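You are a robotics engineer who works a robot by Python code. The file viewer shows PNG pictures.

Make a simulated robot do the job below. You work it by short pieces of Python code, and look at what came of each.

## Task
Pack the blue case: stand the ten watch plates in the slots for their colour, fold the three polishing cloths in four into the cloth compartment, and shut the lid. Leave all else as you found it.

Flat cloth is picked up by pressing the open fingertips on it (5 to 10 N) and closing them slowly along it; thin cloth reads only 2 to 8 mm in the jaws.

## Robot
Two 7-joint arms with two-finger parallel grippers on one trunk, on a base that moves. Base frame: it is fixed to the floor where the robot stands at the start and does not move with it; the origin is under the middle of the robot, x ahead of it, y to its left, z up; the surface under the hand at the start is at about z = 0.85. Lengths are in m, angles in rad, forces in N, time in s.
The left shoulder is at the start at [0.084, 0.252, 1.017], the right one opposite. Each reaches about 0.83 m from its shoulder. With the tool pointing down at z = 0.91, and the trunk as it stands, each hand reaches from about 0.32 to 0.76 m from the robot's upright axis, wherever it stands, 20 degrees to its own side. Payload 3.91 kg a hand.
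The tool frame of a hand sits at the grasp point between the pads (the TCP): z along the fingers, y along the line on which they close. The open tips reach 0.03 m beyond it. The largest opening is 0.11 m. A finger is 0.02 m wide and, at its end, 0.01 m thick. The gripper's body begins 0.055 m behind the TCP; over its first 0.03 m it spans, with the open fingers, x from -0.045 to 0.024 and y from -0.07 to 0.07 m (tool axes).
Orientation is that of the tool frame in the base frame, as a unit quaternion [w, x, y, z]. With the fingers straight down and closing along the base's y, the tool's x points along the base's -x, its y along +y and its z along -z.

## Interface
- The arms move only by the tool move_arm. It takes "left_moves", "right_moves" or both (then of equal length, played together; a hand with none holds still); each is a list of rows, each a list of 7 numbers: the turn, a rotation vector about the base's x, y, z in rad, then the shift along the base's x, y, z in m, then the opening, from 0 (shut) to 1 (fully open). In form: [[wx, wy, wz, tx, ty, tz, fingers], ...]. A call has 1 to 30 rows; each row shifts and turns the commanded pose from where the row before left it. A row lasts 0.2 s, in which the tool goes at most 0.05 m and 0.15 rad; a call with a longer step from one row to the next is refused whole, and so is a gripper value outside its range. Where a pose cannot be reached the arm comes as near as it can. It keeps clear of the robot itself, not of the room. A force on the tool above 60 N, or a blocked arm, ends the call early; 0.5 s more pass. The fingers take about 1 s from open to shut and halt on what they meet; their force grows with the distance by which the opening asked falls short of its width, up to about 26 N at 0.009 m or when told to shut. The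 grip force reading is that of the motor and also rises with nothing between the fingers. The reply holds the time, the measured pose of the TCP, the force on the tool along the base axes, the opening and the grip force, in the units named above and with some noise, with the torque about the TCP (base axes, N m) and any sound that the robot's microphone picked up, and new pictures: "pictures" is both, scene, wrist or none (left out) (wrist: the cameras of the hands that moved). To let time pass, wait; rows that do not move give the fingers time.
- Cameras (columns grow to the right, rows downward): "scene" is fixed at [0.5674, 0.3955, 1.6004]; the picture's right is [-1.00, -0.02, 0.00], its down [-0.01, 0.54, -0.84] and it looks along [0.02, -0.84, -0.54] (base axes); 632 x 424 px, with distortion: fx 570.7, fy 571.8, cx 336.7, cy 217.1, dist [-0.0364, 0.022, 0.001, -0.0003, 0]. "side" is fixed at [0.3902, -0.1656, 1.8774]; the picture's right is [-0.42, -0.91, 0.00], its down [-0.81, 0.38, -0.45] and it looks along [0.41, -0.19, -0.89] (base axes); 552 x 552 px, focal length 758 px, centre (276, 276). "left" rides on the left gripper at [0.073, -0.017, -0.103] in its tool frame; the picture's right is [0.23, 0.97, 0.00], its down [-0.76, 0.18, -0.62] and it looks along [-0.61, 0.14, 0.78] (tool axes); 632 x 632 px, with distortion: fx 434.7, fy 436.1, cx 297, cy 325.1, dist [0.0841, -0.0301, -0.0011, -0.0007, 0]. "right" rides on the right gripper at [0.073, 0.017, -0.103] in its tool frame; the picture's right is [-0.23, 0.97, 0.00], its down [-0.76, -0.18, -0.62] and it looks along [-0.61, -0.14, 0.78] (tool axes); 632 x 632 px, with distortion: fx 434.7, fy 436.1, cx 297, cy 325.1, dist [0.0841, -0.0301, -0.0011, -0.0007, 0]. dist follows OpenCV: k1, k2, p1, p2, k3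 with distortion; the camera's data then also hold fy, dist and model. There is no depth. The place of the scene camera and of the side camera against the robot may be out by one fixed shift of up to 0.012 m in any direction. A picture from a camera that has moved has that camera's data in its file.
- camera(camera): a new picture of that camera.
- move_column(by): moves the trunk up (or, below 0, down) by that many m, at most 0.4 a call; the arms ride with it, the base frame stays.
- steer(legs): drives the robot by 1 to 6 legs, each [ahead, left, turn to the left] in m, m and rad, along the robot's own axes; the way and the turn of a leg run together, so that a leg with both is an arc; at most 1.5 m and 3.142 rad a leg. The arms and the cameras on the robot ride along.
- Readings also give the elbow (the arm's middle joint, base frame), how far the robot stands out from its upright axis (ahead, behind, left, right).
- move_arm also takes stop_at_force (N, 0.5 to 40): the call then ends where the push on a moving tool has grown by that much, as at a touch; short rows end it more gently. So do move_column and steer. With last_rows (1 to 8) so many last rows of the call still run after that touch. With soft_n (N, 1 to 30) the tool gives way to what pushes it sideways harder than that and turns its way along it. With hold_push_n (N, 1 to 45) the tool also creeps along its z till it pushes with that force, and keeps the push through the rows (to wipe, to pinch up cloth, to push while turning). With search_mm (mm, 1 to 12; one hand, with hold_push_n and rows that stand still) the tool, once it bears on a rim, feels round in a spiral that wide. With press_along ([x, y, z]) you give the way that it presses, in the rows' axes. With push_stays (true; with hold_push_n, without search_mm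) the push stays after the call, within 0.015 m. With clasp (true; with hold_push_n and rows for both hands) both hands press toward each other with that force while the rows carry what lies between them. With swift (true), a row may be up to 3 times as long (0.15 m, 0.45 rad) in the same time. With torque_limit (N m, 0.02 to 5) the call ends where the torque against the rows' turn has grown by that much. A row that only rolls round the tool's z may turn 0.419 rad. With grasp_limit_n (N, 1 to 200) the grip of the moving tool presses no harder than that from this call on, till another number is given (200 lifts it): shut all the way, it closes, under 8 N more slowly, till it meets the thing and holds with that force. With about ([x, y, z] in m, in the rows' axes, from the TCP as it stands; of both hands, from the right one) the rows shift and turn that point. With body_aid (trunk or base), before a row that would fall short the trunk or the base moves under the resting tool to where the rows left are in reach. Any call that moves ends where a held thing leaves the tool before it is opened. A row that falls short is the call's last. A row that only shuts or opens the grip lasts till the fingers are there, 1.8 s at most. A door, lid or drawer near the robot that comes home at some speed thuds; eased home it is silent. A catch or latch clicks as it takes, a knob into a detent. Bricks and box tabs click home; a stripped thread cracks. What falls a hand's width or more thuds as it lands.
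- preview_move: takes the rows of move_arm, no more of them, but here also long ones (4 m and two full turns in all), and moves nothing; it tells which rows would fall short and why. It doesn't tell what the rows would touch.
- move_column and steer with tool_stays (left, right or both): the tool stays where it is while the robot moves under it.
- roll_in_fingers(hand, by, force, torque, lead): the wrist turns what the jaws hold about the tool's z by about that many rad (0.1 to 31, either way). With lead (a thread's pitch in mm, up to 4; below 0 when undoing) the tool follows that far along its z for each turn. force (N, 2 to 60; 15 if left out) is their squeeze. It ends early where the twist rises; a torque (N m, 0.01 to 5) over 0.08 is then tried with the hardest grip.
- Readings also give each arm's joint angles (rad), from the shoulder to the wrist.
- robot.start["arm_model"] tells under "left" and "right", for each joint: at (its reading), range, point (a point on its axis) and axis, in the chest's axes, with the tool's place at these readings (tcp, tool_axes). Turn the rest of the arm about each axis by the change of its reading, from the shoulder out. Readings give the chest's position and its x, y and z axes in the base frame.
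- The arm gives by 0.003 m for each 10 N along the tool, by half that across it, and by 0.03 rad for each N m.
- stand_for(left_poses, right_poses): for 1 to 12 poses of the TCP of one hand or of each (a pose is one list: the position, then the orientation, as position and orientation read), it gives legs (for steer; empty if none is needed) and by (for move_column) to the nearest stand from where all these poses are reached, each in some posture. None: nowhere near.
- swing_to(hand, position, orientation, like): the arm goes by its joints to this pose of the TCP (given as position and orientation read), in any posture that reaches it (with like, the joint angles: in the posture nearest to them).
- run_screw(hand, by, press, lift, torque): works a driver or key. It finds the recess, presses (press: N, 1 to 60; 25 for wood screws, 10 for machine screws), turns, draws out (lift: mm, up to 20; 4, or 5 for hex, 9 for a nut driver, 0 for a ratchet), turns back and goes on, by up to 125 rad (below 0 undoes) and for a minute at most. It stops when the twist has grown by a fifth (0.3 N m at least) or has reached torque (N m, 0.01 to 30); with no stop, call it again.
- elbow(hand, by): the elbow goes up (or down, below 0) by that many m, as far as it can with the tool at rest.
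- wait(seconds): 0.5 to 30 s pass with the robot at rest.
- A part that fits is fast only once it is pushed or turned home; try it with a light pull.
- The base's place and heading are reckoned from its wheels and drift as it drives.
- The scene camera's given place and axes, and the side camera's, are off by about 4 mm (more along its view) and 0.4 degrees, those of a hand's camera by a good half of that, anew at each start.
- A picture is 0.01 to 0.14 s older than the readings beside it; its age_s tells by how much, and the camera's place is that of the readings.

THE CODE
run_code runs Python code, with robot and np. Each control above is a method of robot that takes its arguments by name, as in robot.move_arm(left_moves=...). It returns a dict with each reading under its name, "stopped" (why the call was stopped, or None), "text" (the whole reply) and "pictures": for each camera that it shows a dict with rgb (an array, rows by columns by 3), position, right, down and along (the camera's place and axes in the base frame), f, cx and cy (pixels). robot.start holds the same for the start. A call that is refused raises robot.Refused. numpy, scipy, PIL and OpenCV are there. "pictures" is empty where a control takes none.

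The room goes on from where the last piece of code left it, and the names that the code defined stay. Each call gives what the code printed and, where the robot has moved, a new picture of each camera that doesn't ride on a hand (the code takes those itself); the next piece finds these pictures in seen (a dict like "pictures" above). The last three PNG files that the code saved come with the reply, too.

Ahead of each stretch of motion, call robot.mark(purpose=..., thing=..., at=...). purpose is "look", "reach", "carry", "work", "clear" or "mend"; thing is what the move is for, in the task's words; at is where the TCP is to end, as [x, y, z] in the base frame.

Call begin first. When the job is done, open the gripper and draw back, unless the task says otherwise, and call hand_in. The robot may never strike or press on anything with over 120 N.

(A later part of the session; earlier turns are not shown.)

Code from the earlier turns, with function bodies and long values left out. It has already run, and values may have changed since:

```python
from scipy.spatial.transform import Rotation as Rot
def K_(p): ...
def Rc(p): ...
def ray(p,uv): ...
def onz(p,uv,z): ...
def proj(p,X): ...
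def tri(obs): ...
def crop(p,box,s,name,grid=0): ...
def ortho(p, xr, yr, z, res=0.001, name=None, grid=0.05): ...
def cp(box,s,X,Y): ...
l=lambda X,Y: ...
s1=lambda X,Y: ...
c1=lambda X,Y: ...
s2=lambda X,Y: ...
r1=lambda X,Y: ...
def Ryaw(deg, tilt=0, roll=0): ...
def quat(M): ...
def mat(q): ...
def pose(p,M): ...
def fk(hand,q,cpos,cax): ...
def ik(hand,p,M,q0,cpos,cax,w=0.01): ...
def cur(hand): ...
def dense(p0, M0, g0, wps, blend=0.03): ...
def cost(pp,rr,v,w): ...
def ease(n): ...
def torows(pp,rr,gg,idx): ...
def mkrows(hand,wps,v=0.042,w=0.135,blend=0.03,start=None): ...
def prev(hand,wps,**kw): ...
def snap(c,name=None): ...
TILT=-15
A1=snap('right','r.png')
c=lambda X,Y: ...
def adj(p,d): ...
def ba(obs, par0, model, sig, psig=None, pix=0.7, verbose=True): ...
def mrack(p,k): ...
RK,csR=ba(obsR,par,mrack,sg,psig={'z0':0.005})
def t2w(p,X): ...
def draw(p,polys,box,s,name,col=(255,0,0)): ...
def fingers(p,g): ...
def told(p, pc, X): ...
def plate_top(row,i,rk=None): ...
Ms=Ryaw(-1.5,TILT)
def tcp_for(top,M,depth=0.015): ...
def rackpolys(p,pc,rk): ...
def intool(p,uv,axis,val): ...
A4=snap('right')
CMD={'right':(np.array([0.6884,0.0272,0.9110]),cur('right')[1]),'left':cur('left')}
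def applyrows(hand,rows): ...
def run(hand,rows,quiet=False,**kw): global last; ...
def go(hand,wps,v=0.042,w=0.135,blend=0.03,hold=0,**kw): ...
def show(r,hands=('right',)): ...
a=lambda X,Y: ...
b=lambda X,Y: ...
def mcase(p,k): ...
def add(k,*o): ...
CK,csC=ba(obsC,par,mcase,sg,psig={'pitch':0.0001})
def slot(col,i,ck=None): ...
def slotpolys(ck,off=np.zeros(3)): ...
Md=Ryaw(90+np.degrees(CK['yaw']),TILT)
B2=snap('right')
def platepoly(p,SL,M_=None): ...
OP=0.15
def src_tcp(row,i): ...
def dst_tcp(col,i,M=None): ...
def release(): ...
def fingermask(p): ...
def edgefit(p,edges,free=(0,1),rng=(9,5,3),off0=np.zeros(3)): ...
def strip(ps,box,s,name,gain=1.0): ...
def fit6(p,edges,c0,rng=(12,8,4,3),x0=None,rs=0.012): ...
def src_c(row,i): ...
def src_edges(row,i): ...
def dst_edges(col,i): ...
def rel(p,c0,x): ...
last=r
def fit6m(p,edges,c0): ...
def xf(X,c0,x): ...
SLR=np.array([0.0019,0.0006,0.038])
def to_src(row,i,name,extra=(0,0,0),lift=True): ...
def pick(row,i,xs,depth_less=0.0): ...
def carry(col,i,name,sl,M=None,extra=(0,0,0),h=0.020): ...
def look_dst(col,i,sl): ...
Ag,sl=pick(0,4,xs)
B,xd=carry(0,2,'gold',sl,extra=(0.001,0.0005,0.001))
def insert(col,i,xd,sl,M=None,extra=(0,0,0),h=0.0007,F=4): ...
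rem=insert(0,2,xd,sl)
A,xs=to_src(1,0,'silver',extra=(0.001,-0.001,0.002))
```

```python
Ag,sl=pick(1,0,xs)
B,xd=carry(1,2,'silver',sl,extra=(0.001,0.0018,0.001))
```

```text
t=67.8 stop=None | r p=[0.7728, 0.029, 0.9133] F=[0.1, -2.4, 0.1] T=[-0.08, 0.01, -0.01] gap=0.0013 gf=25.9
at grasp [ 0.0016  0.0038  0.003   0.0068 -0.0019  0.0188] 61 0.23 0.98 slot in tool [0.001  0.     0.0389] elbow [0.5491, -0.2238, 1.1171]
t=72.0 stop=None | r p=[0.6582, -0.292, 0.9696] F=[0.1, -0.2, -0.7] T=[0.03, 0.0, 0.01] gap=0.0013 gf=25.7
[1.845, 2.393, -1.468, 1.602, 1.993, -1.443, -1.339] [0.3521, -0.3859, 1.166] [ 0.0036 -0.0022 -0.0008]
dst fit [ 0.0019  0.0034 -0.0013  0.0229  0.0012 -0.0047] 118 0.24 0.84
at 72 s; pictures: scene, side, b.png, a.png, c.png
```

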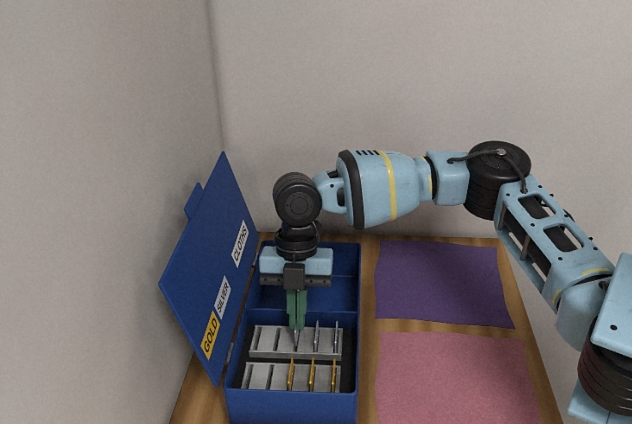

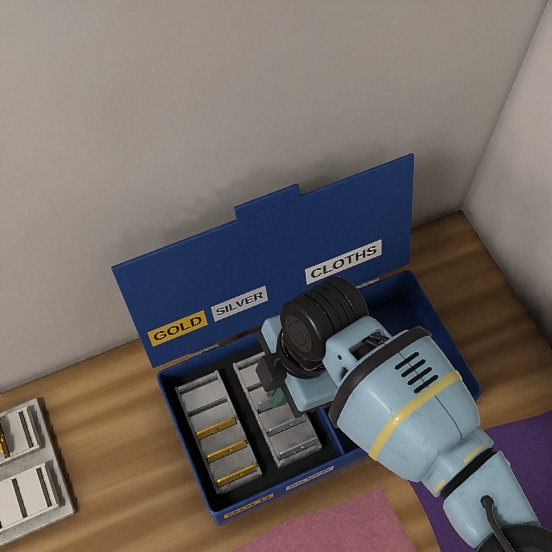

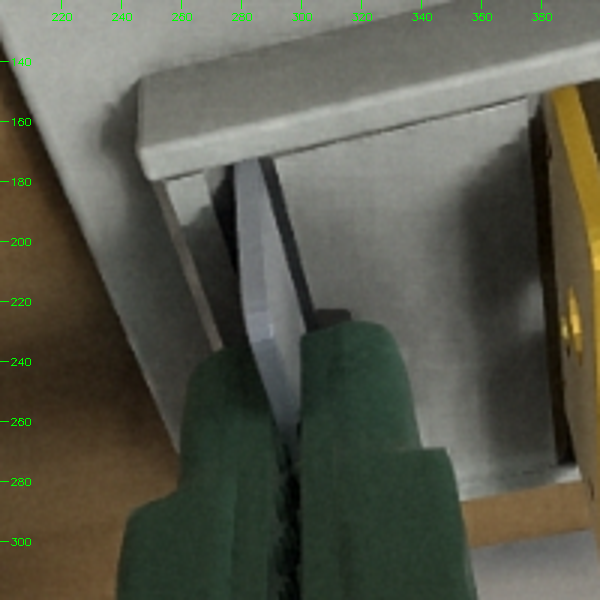

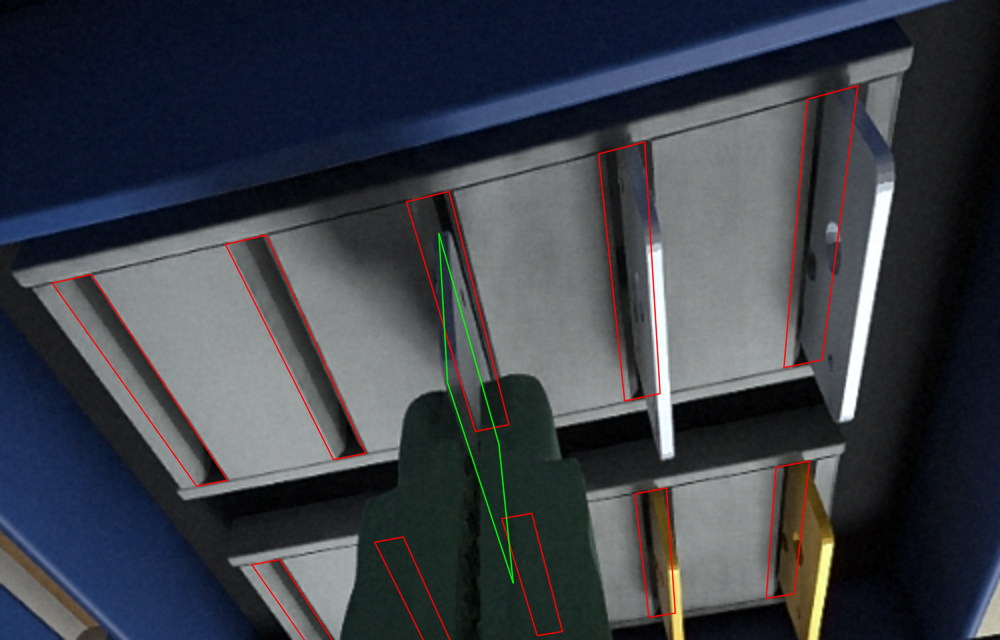

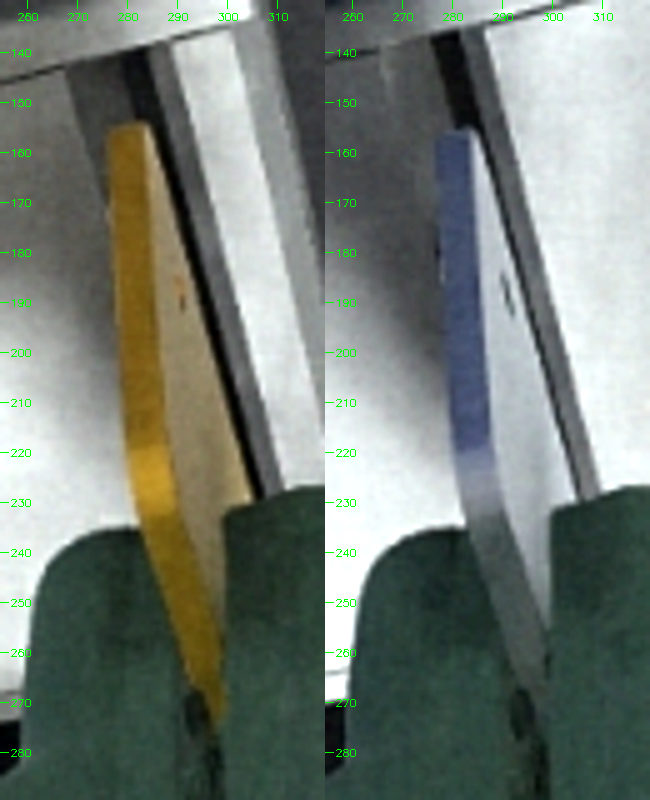

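```python
def dst_edges(col,i):
    T=lambda k: np.array(mcase(CK,k)); E=[]
    for j in range(max(i-3,0),min(i+4,5)):
        if j>i: E.append((T(('s',col,j,-1,-1)),T(('s',col,j,-1,1)),(-1,0,0),'step'))
        if j<i: E.append((T(('s',col,j,1,-1)),T(('s',col,j,1,1)),(1,0,0),'step'))
        if j==i: E.append((T(('s',col,j,-1,-1)),T(('s',col,j,-1,0)),(-1,0,0),'outer'))
    for j in range(max(i-3,0),min(i+3,4)):
        E.append((T(('s',col,j,1,-1)),T(('s',col,j+1,-1,-1)),(0,1,0),'line'))
        if col==1: E.append((T(('s',0,j,1,-1)),T(('s',0,j+1,-1,-1)),(0,1,0),'line'))
    return E
print(fit6m(B2,dst_edges(0,0),slot(0,0)))
B,xd=look_dst(1,2,sl)
c0=slot(1,2)
draw(B,[xf(q,c0,xd) for q in slotpolys(CK)],(230,60,520,270),4,'b.png')
```

```text
(array([ 0.0004, -0.0004,  0.0023,  0.0224,  0.013 ,  0.0048]), 77, 0.03, 0.87)
dst fit [ 0.0008  0.0019  0.0009  0.0063  0.0061 -0.001 ] 124 0.02 0.91
at 72 s; pictures: a.png, c.png, b.png
```

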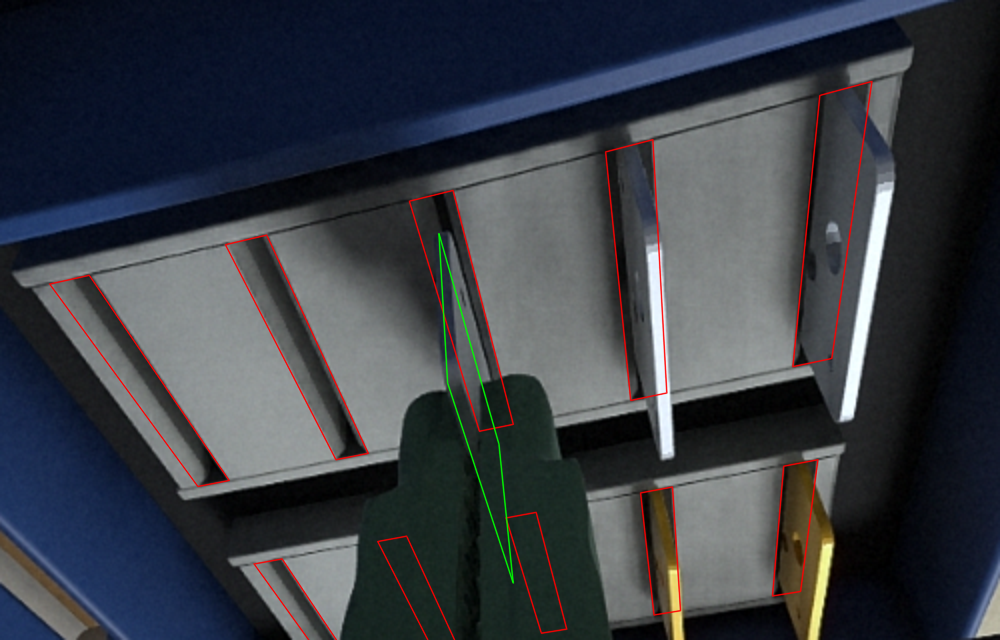

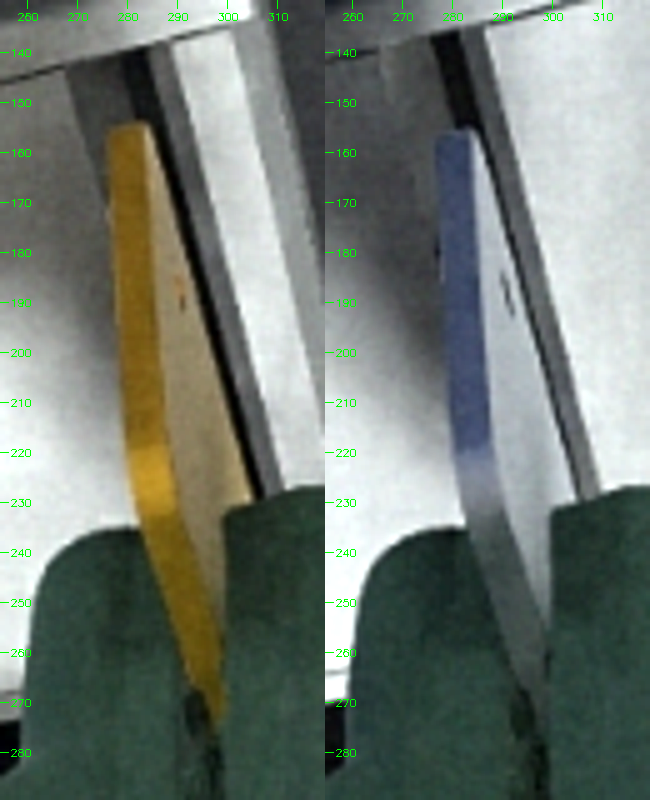

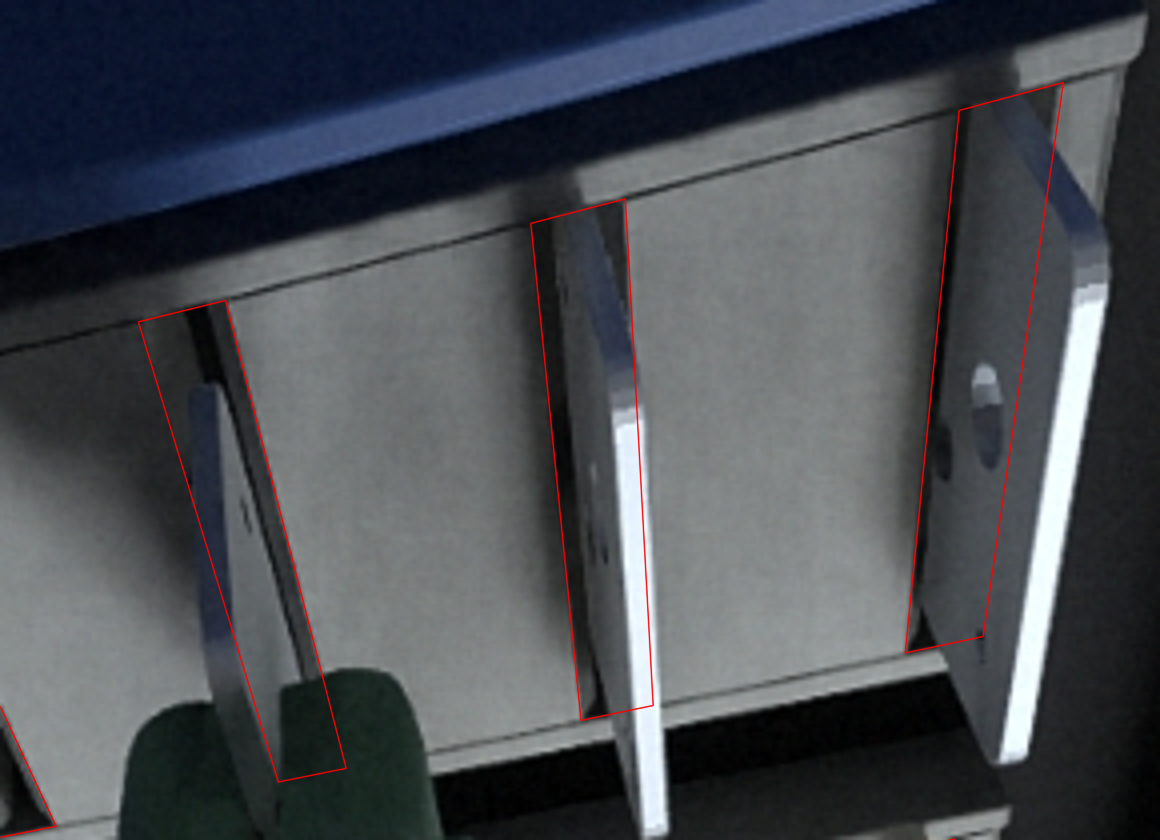

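```python
def rackpolys(p,pc,rk):
    out=[]
    for row in(1,):
        for i in range(5):
            out.append(told(p,pc,[mrack(rk,('s',row,i,u,v)) for u,v in[(-1,-1),(-1,1),(1,1),(1,-1)]]))
            out.append((told(p,pc,[mrack(rk,('pn',row,i)),mrack(rk,('pf',row,i))]),(0,255,0)))
    return out
rem=insert(1,2,xd,sl,extra=(0.0003,0,0.0004))
assert rem<0.003
release()
A,xs=to_src(1,1,'gold',extra=(0.001,0.003,0.003))
```

```text
t=73.3 stop=None | r p=[0.6593, -0.2913, 0.9506] F=[0.1, -0.1, -0.4] T=[0.02, 0.0, 0.0] gap=0.0013 gf=26.0
above seat 0.0015 [ 0.6595 -0.2923  0.9491]
t=77.3 stop=None | r p=[0.7737, 0.0612, 0.9421] F=[-0.2, -0.2, -0.1] T=[0.03, -0.02, 0.01] gap=0.0163 gf=0.2
[1.183, 1.456, -0.545, 1.587, 1.248, -1.593, 1.114] [0.5601, -0.1959, 1.086]
src fit [ 0.0005  0.0042  0.0055 -0.0113 -0.0082  0.0124] 98 0.23 0.94
at 77 s; pictures: scene, side, c.png, a.png
```

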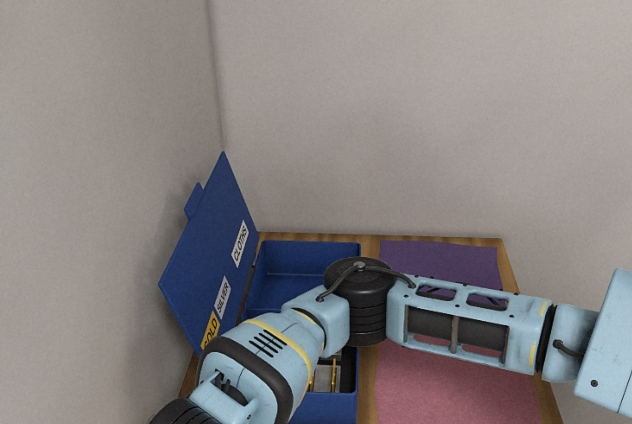

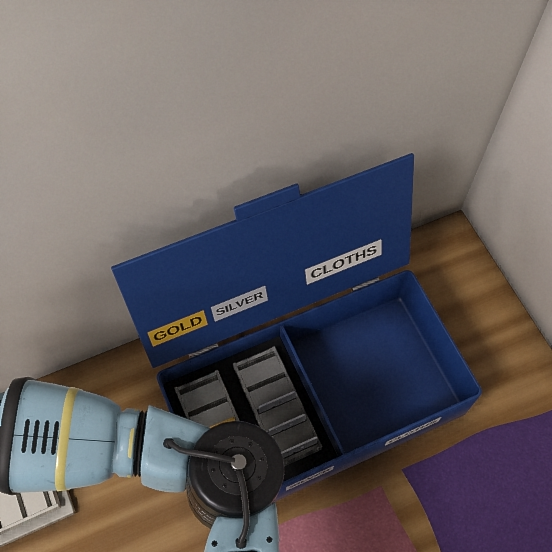

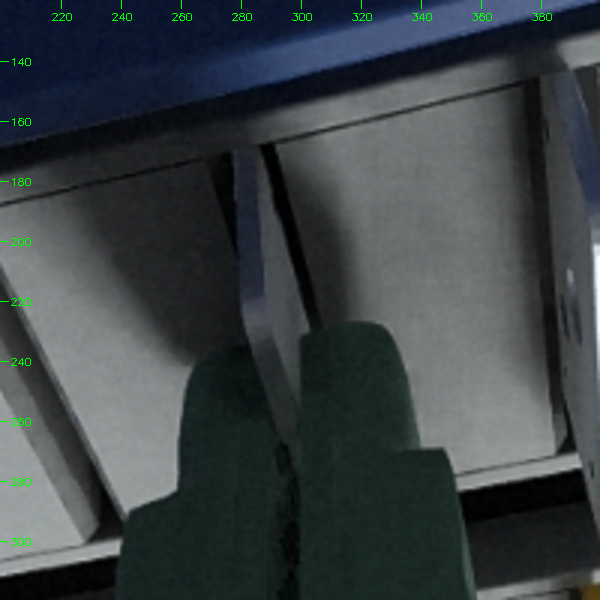

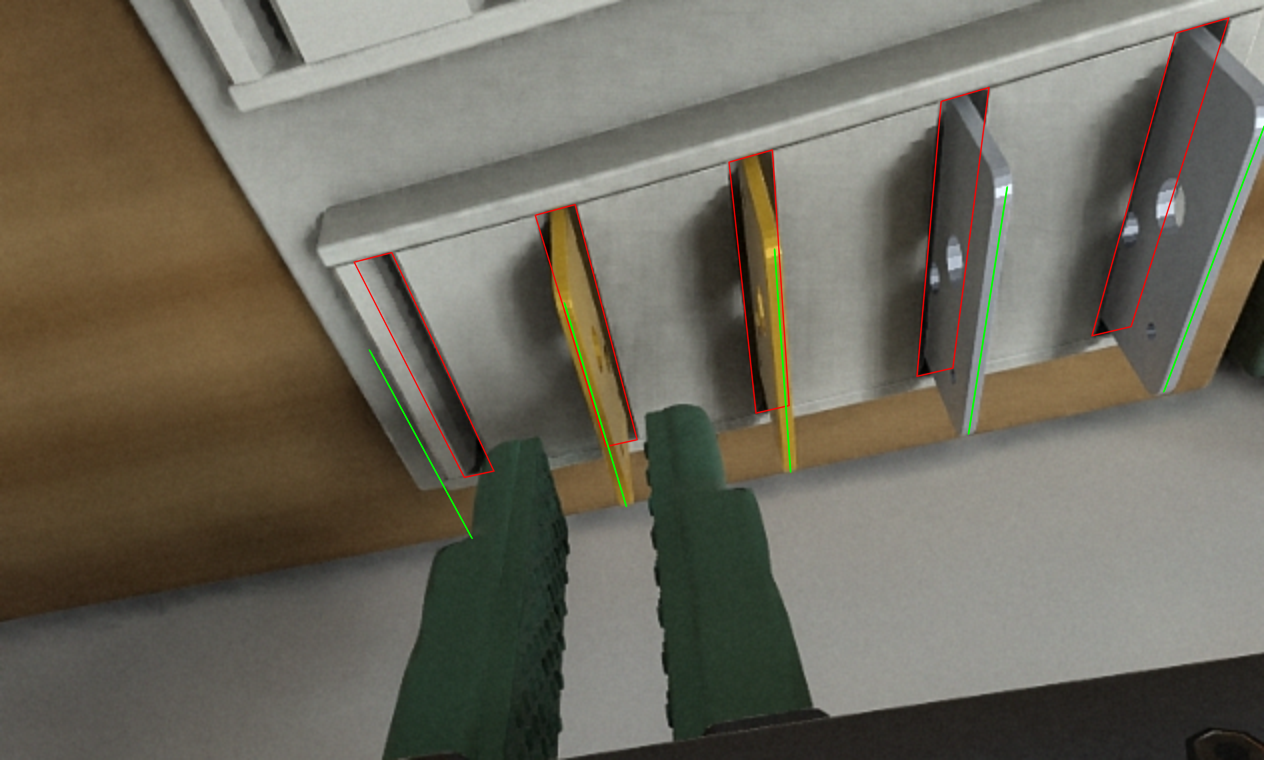

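```python
def src_edges(row,i):
    T=lambda k: told(A1,csR[id(A1)],mrack(RK,k))[0]
    E=[]
    for j in range(max(i-3,0),min(i+4,5)):
        if j<=i: E.append((T(('s',row,j,-1,1)),T(('s',row,j,1,1)),(0,1,0),'step'))
        else:
            E.append((T(('s',row,j,-1,-1)),T(('s',row,j,1,-1)),(0,-1,0),'step'))
            E.append((T(('s',row,j,-1,1)),T(('s',row,j,-.7,1)),(0,1,0),'step'))
    for j in range(max(i-3,0),min(i+3,4)):
        E.append((T(('s',row,j,-1,1)),T(('s',row,j+1,-1,-1)),(1,0,0),'line'))
        E.append((T(('s',1-row,j,-1,1)),T(('s',1-row,j+1,-1,-1)),(1,0,0),'line'))
    return E
f_=fit6m(A4,src_edges(0,0),src_c(0,0));print(f_,rel(A4,src_c(0,0),f_[0]))
f_=fit6m(A,src_edges(1,1),src_c(1,1));print(f_); xs=(f_[0]+xs)/2
Ag,sl=pick(1,1,xs)
B,xd=carry(0,3,'gold',sl,extra=(0.001,0.0015,0.001))
```

```text
(array([-0.0006,  0.0007,  0.0011, -0.0041, -0.0005, -0.004 ]), 113, 0.24, 0.95) [0.0022 0.0007 0.0371]
(array([ 0.0003,  0.0042,  0.0056, -0.0095,  0.004 ,  0.0131]), 128, 0.24, 0.94)
t=78.9 stop=None | r p=[0.7734, 0.0627, 0.916] F=[-0.2, -0.2, 0.0] T=[0.0, -0.01, 0.02] gap=0.0013 gf=25.7
at grasp [ 0.0004  0.0043  0.0049 -0.0078  0.0006  0.0113] 107 0.17 0.93 slot in tool [0.002  0.0002 0.0389] elbow [0.5601, -0.1961, 1.0821]
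t=82.3 stop=None | r p=[0.6928, -0.208, 0.9698] F=[0.1, 0.0, -0.3] T=[-0.02, 0.01, 0.02] gap=0.0013 gf=25.6
[1.731, 2.236, -1.382, 1.642, 2.014, -1.363, -1.143] [0.403, -0.3621, 1.1779] [-0.0022  0.0044 -0.0071]
dst fit [ 0.0003  0.0016  0.0015  0.0228  0.0034 -0.0043] 99 0.18 0.96
at 82 s; pictures: scene, side, b.png, a.png, c.png
```

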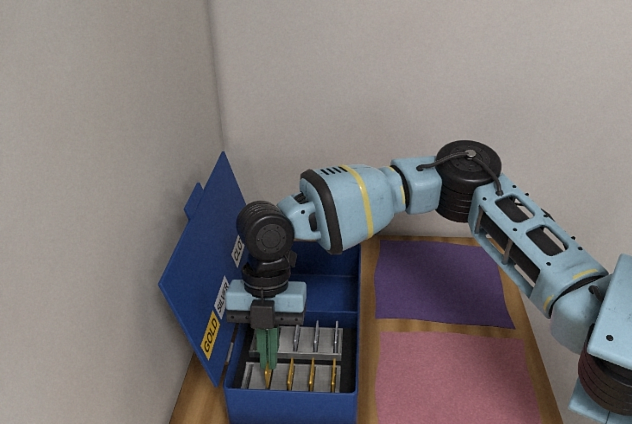

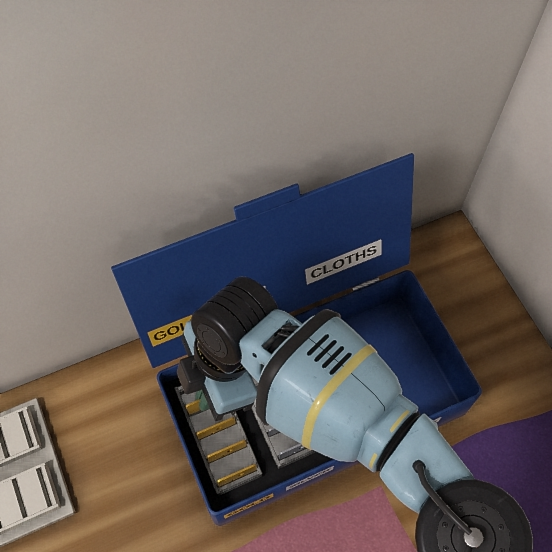

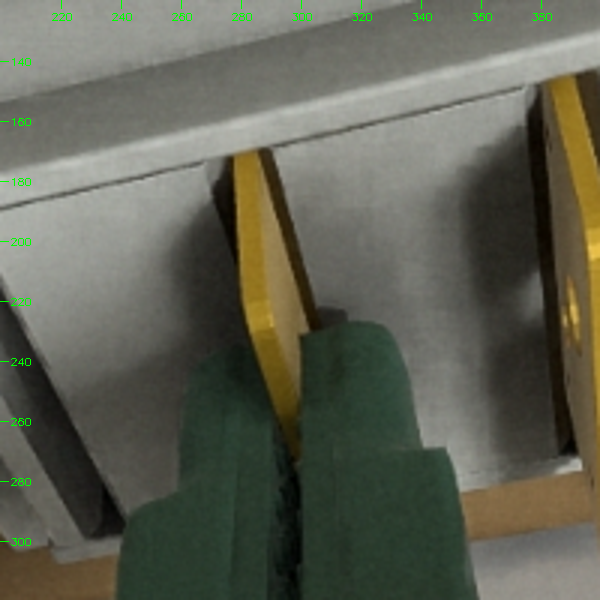

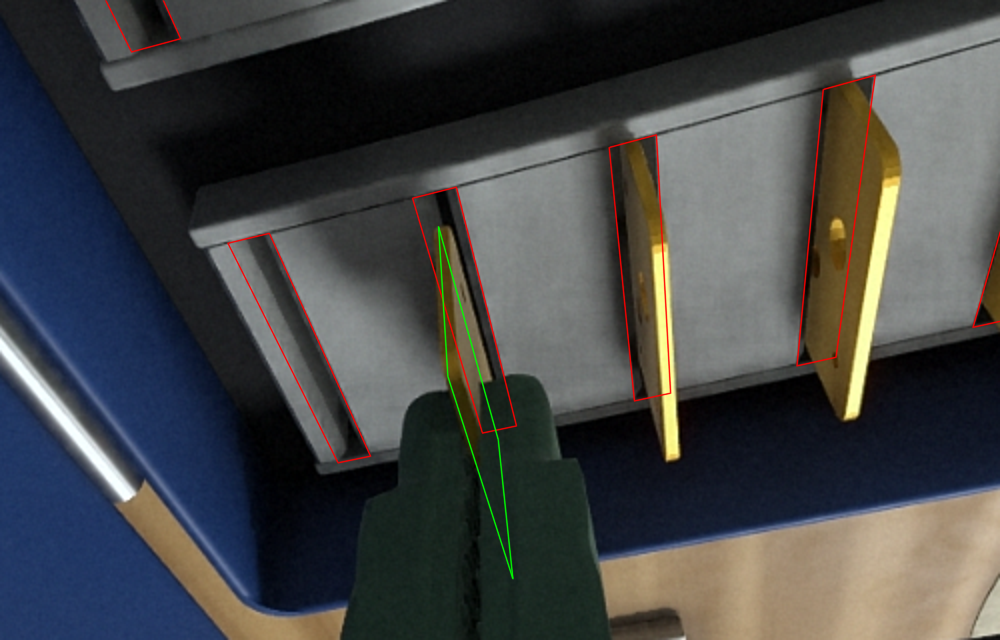

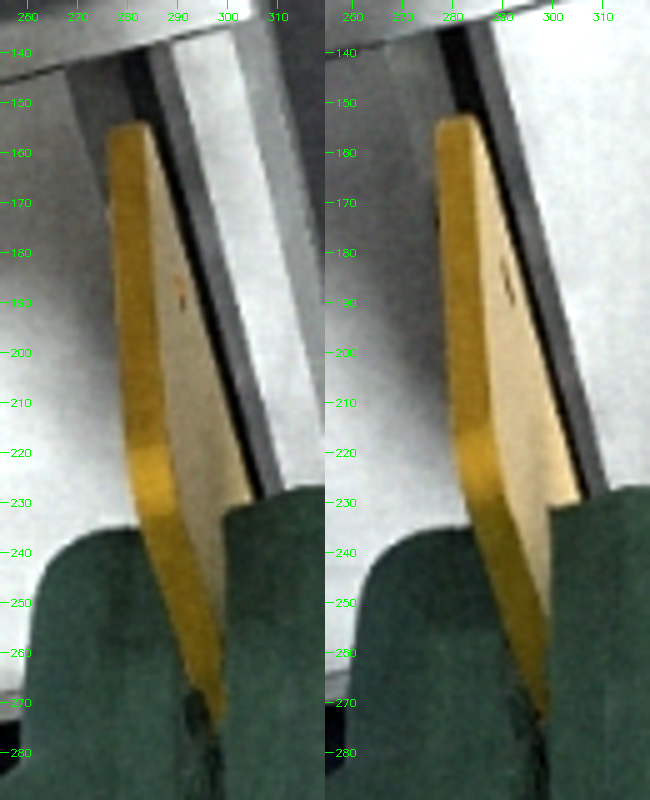

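```python
rem=insert(0,3,xd,sl,extra=(0.0004,-0.0002,0))
assert rem<0.003
release()
A,xs=to_src(1,2,'gold',extra=(0.0005,0.004,0.005))
```

```text
t=83.6 stop=None | r p=[0.693, -0.207, 0.9512] F=[0.2, -0.3, -0.3] T=[0.02, 0.01, 0.01] gap=0.0013 gf=25.6
above seat 0.0016 [ 0.6933 -0.208   0.9496]
t=87.8 stop=None | r p=[0.774, 0.0956, 0.9446] F=[-0.2, 0.2, -0.1] T=[-0.02, -0.03, 0.0] gap=0.0163 gf=0.1
[1.276, 1.311, -0.529, 1.532, 1.129, -1.705, 1.105] [0.5689, -0.1601, 1.0579]
src fit [ 0.0007  0.0053  0.005  -0.001   0.0004  0.0183] 120 0.23 0.9
at 88 s; pictures: scene, side, c.png, a.png
```

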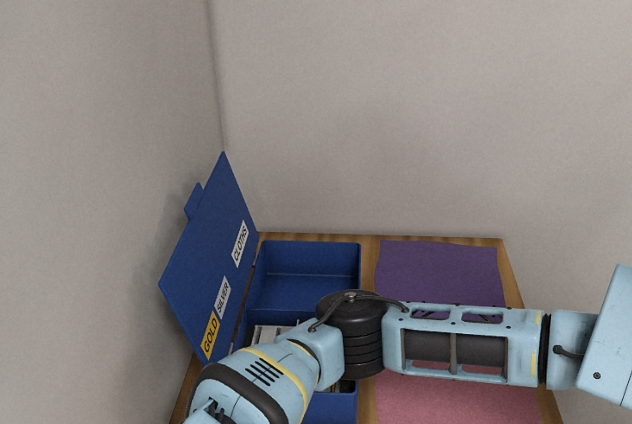

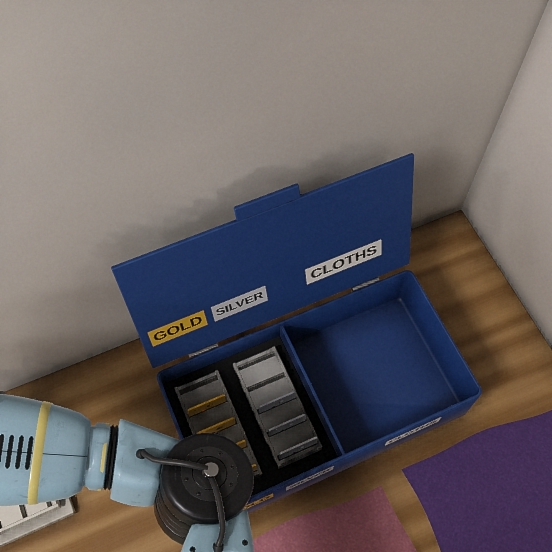

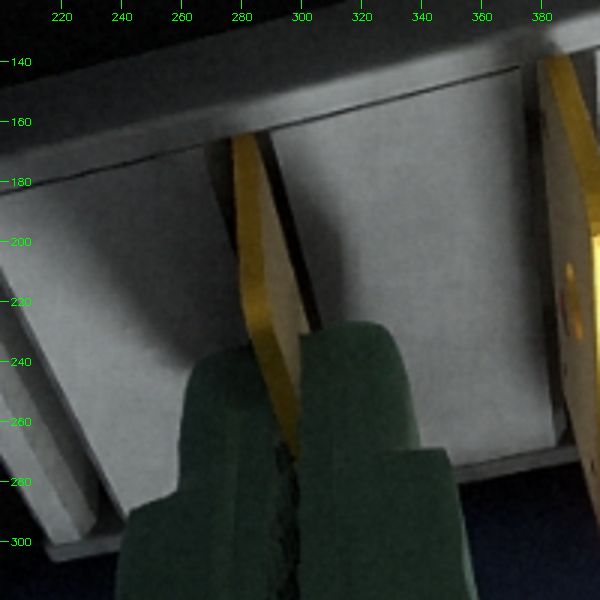

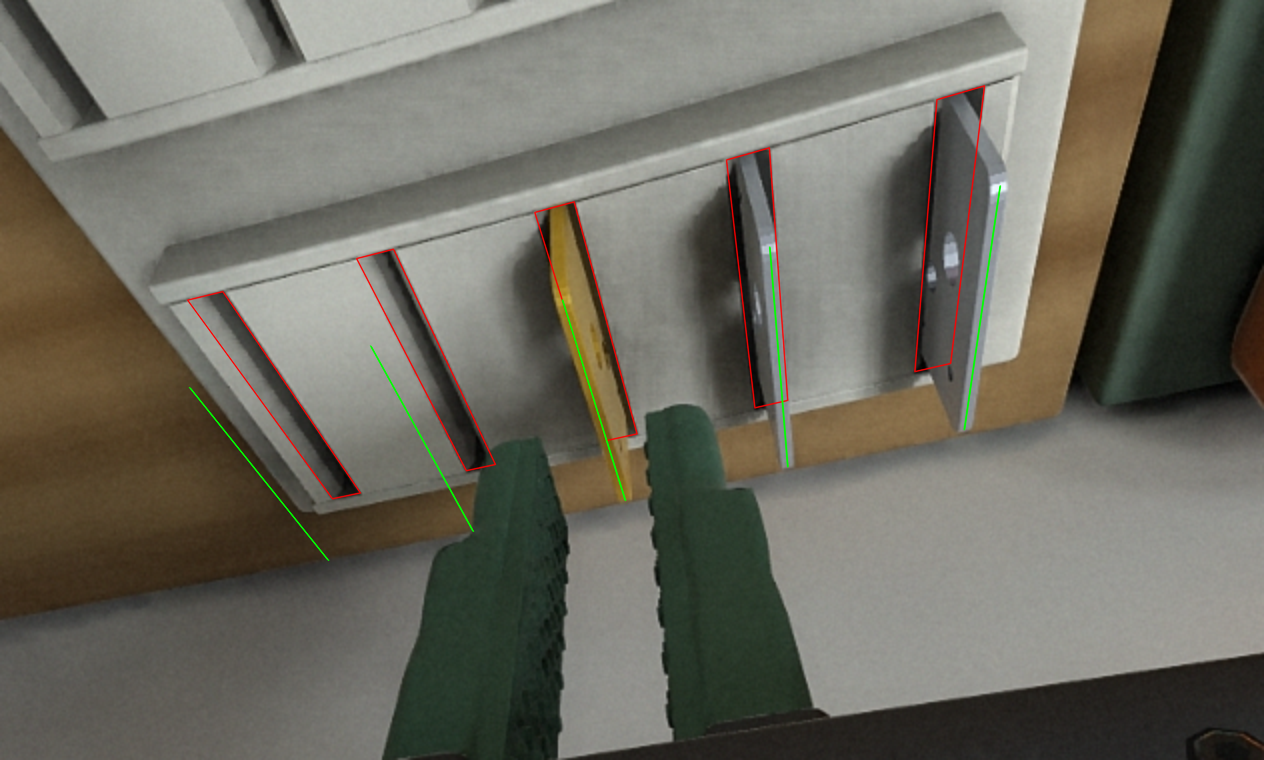

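```python
def carry(col,i,name,sl,M=None,extra=(0,0,0),h=0.020):
    M=Md if M is None else M
    p,Mp=CMD['right']; c0=slot(col,i); d=c0+extra-M@sl
    robot.mark(purpose='carry',thing=name+' watch plate',at=[float(x) for x in d])
    ax=M@Ms.T@[0,0,1.]
    top=d+ax*0.06; top[0]=min(top[0],0.708)
    mid=np.array([min((p[0]+top[0])/2,0.69),(p[1]+top[1])/2,1.02])
    go('right',[(p+[0,0,0.065],Mp,0),(mid,Ryaw(45,TILT),0),(top,M,0),(d+ax*h,M,0)],blend=0.025,hold=1)
    print(last['right_joint angles'],last['right_elbow'],Rot.from_matrix(cur('right')[1]@M.T).as_rotvec())
    return look_dst(col,i,sl)
M4=Rot.from_euler('y',-3.5,degrees=True).as_matrix()@Md
Ag,sl=pick(1,2,xs,depth_less=0.002)
B,xd=carry(0,4,'gold',sl,M=M4,extra=(0.0005,0.0015,0.001))
def lidclear(p,M,off=np.zeros(3)):
    Z=Rot.from_euler('z',CK['yaw']).as_matrix(); out=[]
    for x in(.024,-.024):
        q=Z.T@(p+M@[x,-0.056,-0.055]-off-[CK['x'],CK['y'],0])
        out.append(CK['lu0']+(q[2]-CK['lz0'])*(CK['lu1']-CK['lu0'])/(CK['lz1']-CK['lz0'])-q[0])
    return np.round(out,4)
print(lidclear(*cur('right'),xd[:3]),lidclear(slot(0,4)-M4@sl+[0,0,0.004],M4))
crop(snap('scene'),(180,190,330,400),5,'b.png',10)
```

```text
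t=89.3 stop=None | r p=[0.774, 0.0962, 0.9186] F=[-0.5, -1.3, -0.1] T=[-0.03, 0.0, 0.02] gap=0.0016 gf=26.0
at grasp [ 0.0004  0.0051  0.005  -0.      0.0087  0.0187] 114 0.23 0.89 slot in tool [0.0022 0.0001 0.041 ] elbow [0.5679, -0.1651, 1.0581]
t=93.0 stop=None | r p=[0.7215, -0.2085, 0.9721] F=[0.1, -0.6, -0.7] T=[0.09, 0.0, 0.01] gap=0.0013 gf=25.8
[1.709, 2.189, -1.363, 1.562, 2.002, -1.321, -1.18] [0.4181, -0.3542, 1.1779] [ 0.0006  0.0056 -0.0078]
dst fit [ 0.0006  0.0007  0.0012  0.018   0.0021 -0.0039] 77 0.08 0.92
[0.0094 0.0132] [0.0032 0.0075]
at 93 s; pictures: scene, side, a.png, c.png, b.png
```

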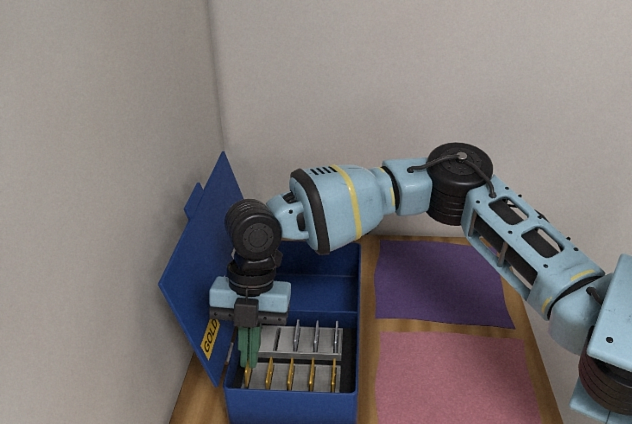

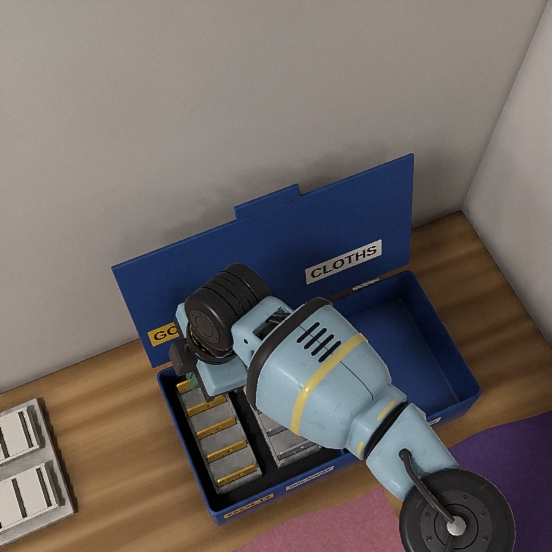

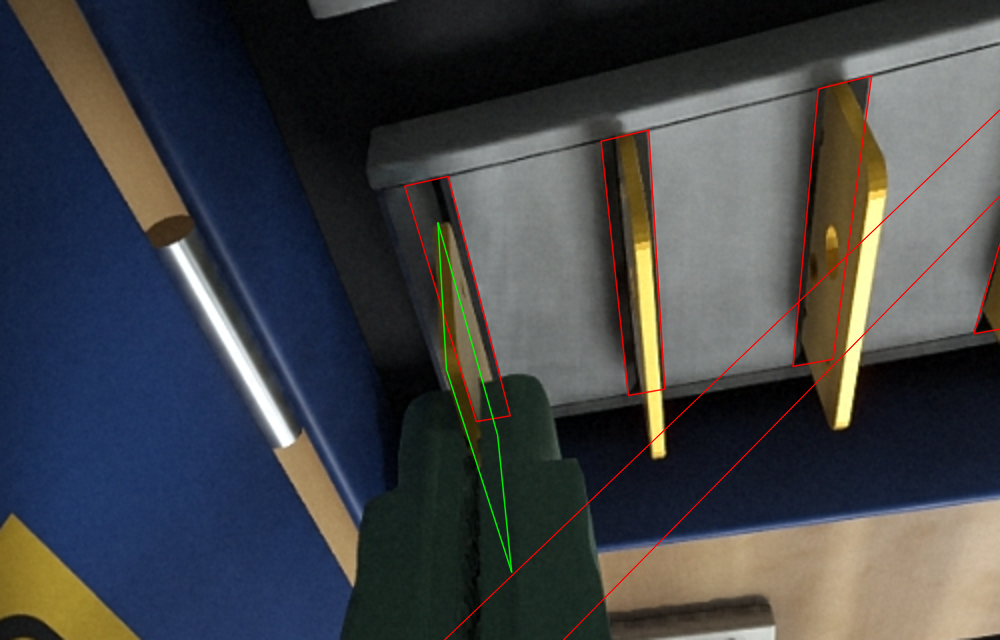

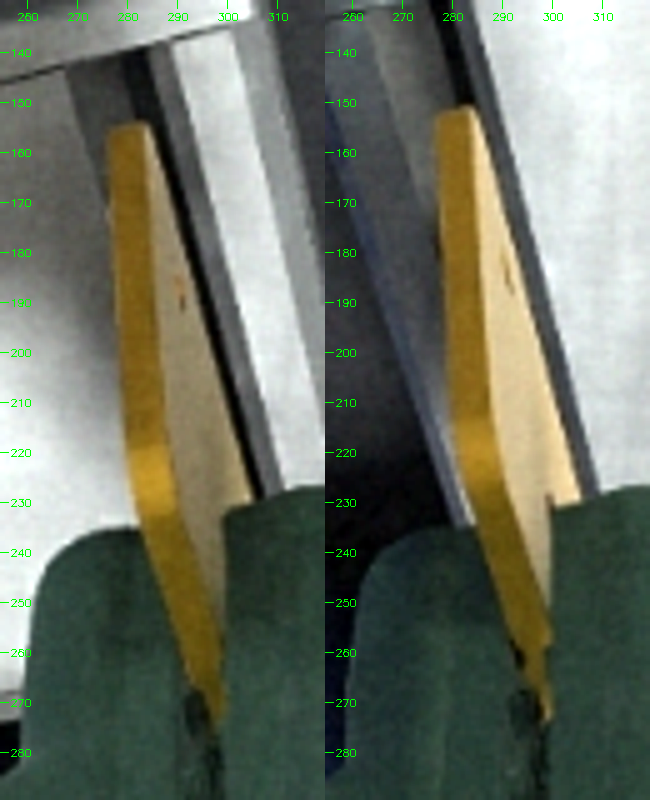

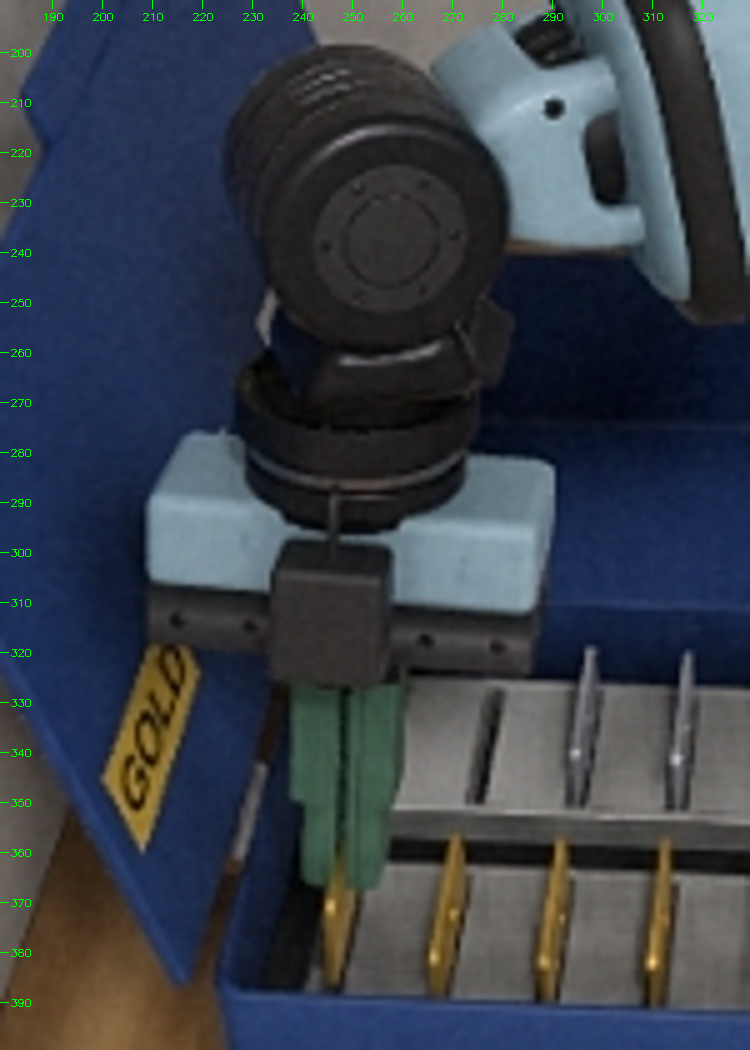

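```python
rem=insert(0,4,xd,sl,M=M4,extra=(0.0001,0,0),h=0.0035)
if rem<0.007:
    release()
    Bj=snap('right'); crop(Bj,(200,120,460,340),3,'b.png',20)
```

```text
t=94.5 stop=None | r p=[0.7231, -0.2079, 0.9558] F=[-0.1, 0.1, -0.2] T=[-0.02, -0.01, 0.0] gap=0.0013 gf=25.8
above seat 0.0046 [ 0.7238 -0.2095  0.9512]
at 95 s; pictures: scene, side, c.png, b.png
```

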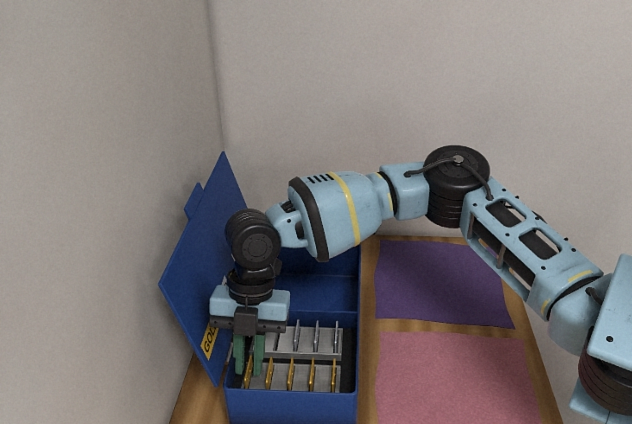

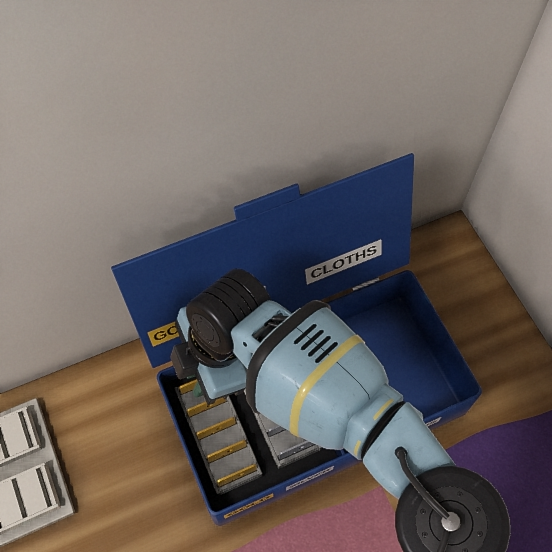

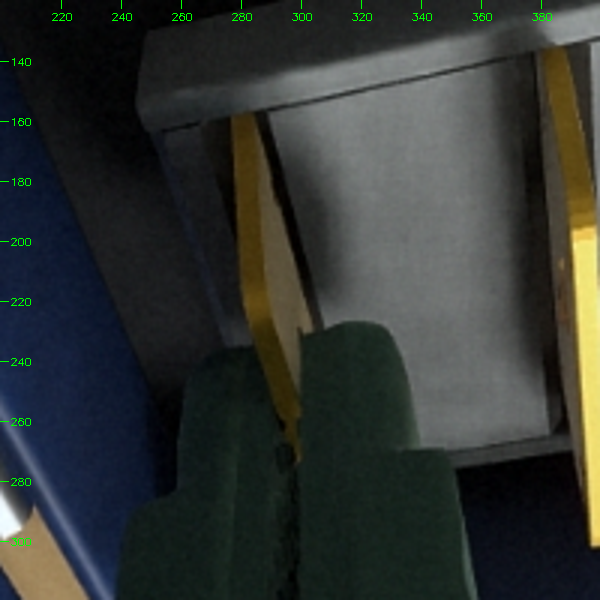

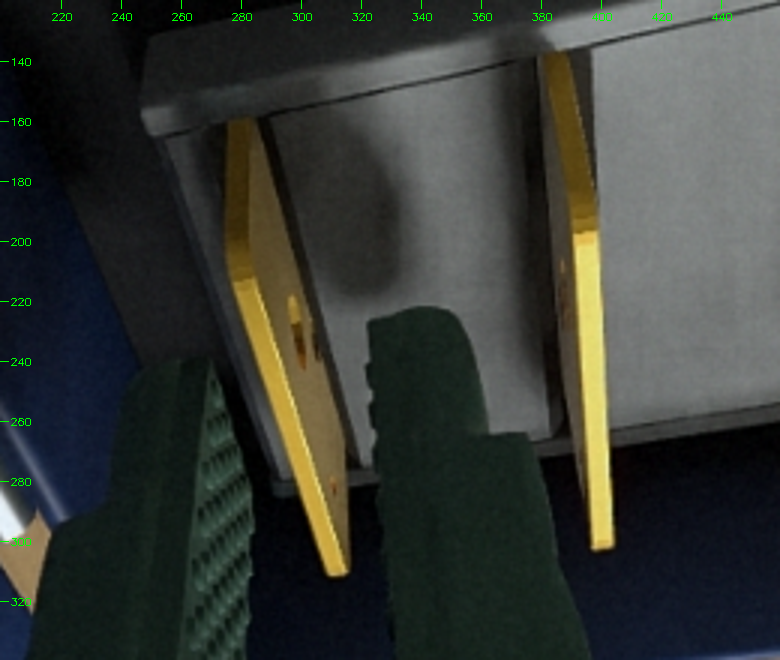

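```python
A,xs=to_src(1,3,'silver',extra=(0.0005,0.005,0.005))
import shutil; shutil.copy('a.png','src.png')
assert np.abs(xs[:3]-[0.0005,0.0055,0.005]).max()<0.003
Ag,sl=pick(1,3,xs)
B,xd=carry(1,3,'silver',sl,extra=(0.0012,0.0018,0.001))
```

```text
t=98.6 stop=None | r p=[0.7746, 0.1301, 0.9452] F=[-0.2, -0.1, -0.1] T=[0.01, -0.03, 0.01] gap=0.0163 gf=0.1
[1.372, 1.187, -0.55, 1.468, 1.03, -1.772, 1.1] [0.5744, -0.1229, 1.0421]
src fit [ 0.0006  0.0058  0.0057  0.0019 -0.0116  0.0216] 109 0.21 0.91
t=100.2 stop=None | r p=[0.7743, 0.1298, 0.9173] F=[0.1, -1.0, 0.2] T=[-0.04, -0.01, 0.02] gap=0.0016 gf=25.9
at grasp [ 0.0005  0.006   0.0054  0.0001 -0.0049  0.0202] 99 0.23 0.9 slot in tool [0.0014 0.0003 0.0389] elbow [0.5712, -0.1299, 1.034]
t=103.7 stop=None | r p=[0.6921, -0.2915, 0.97] F=[0.0, -0.2, -0.2] T=[0.03, 0.0, 0.0] gap=0.0013 gf=25.6
[1.792, 2.292, -1.452, 1.461, 2.021, -1.445, -1.381] [0.3849, -0.3722, 1.17] [-0.0022 -0.002  -0.0022]
dst fit [ 0.0008  0.002   0.0004  0.0079  0.0035 -0.0035] 126 0.18 0.95
at 104 s; pictures: scene, side, b.png, a.png, c.png
```

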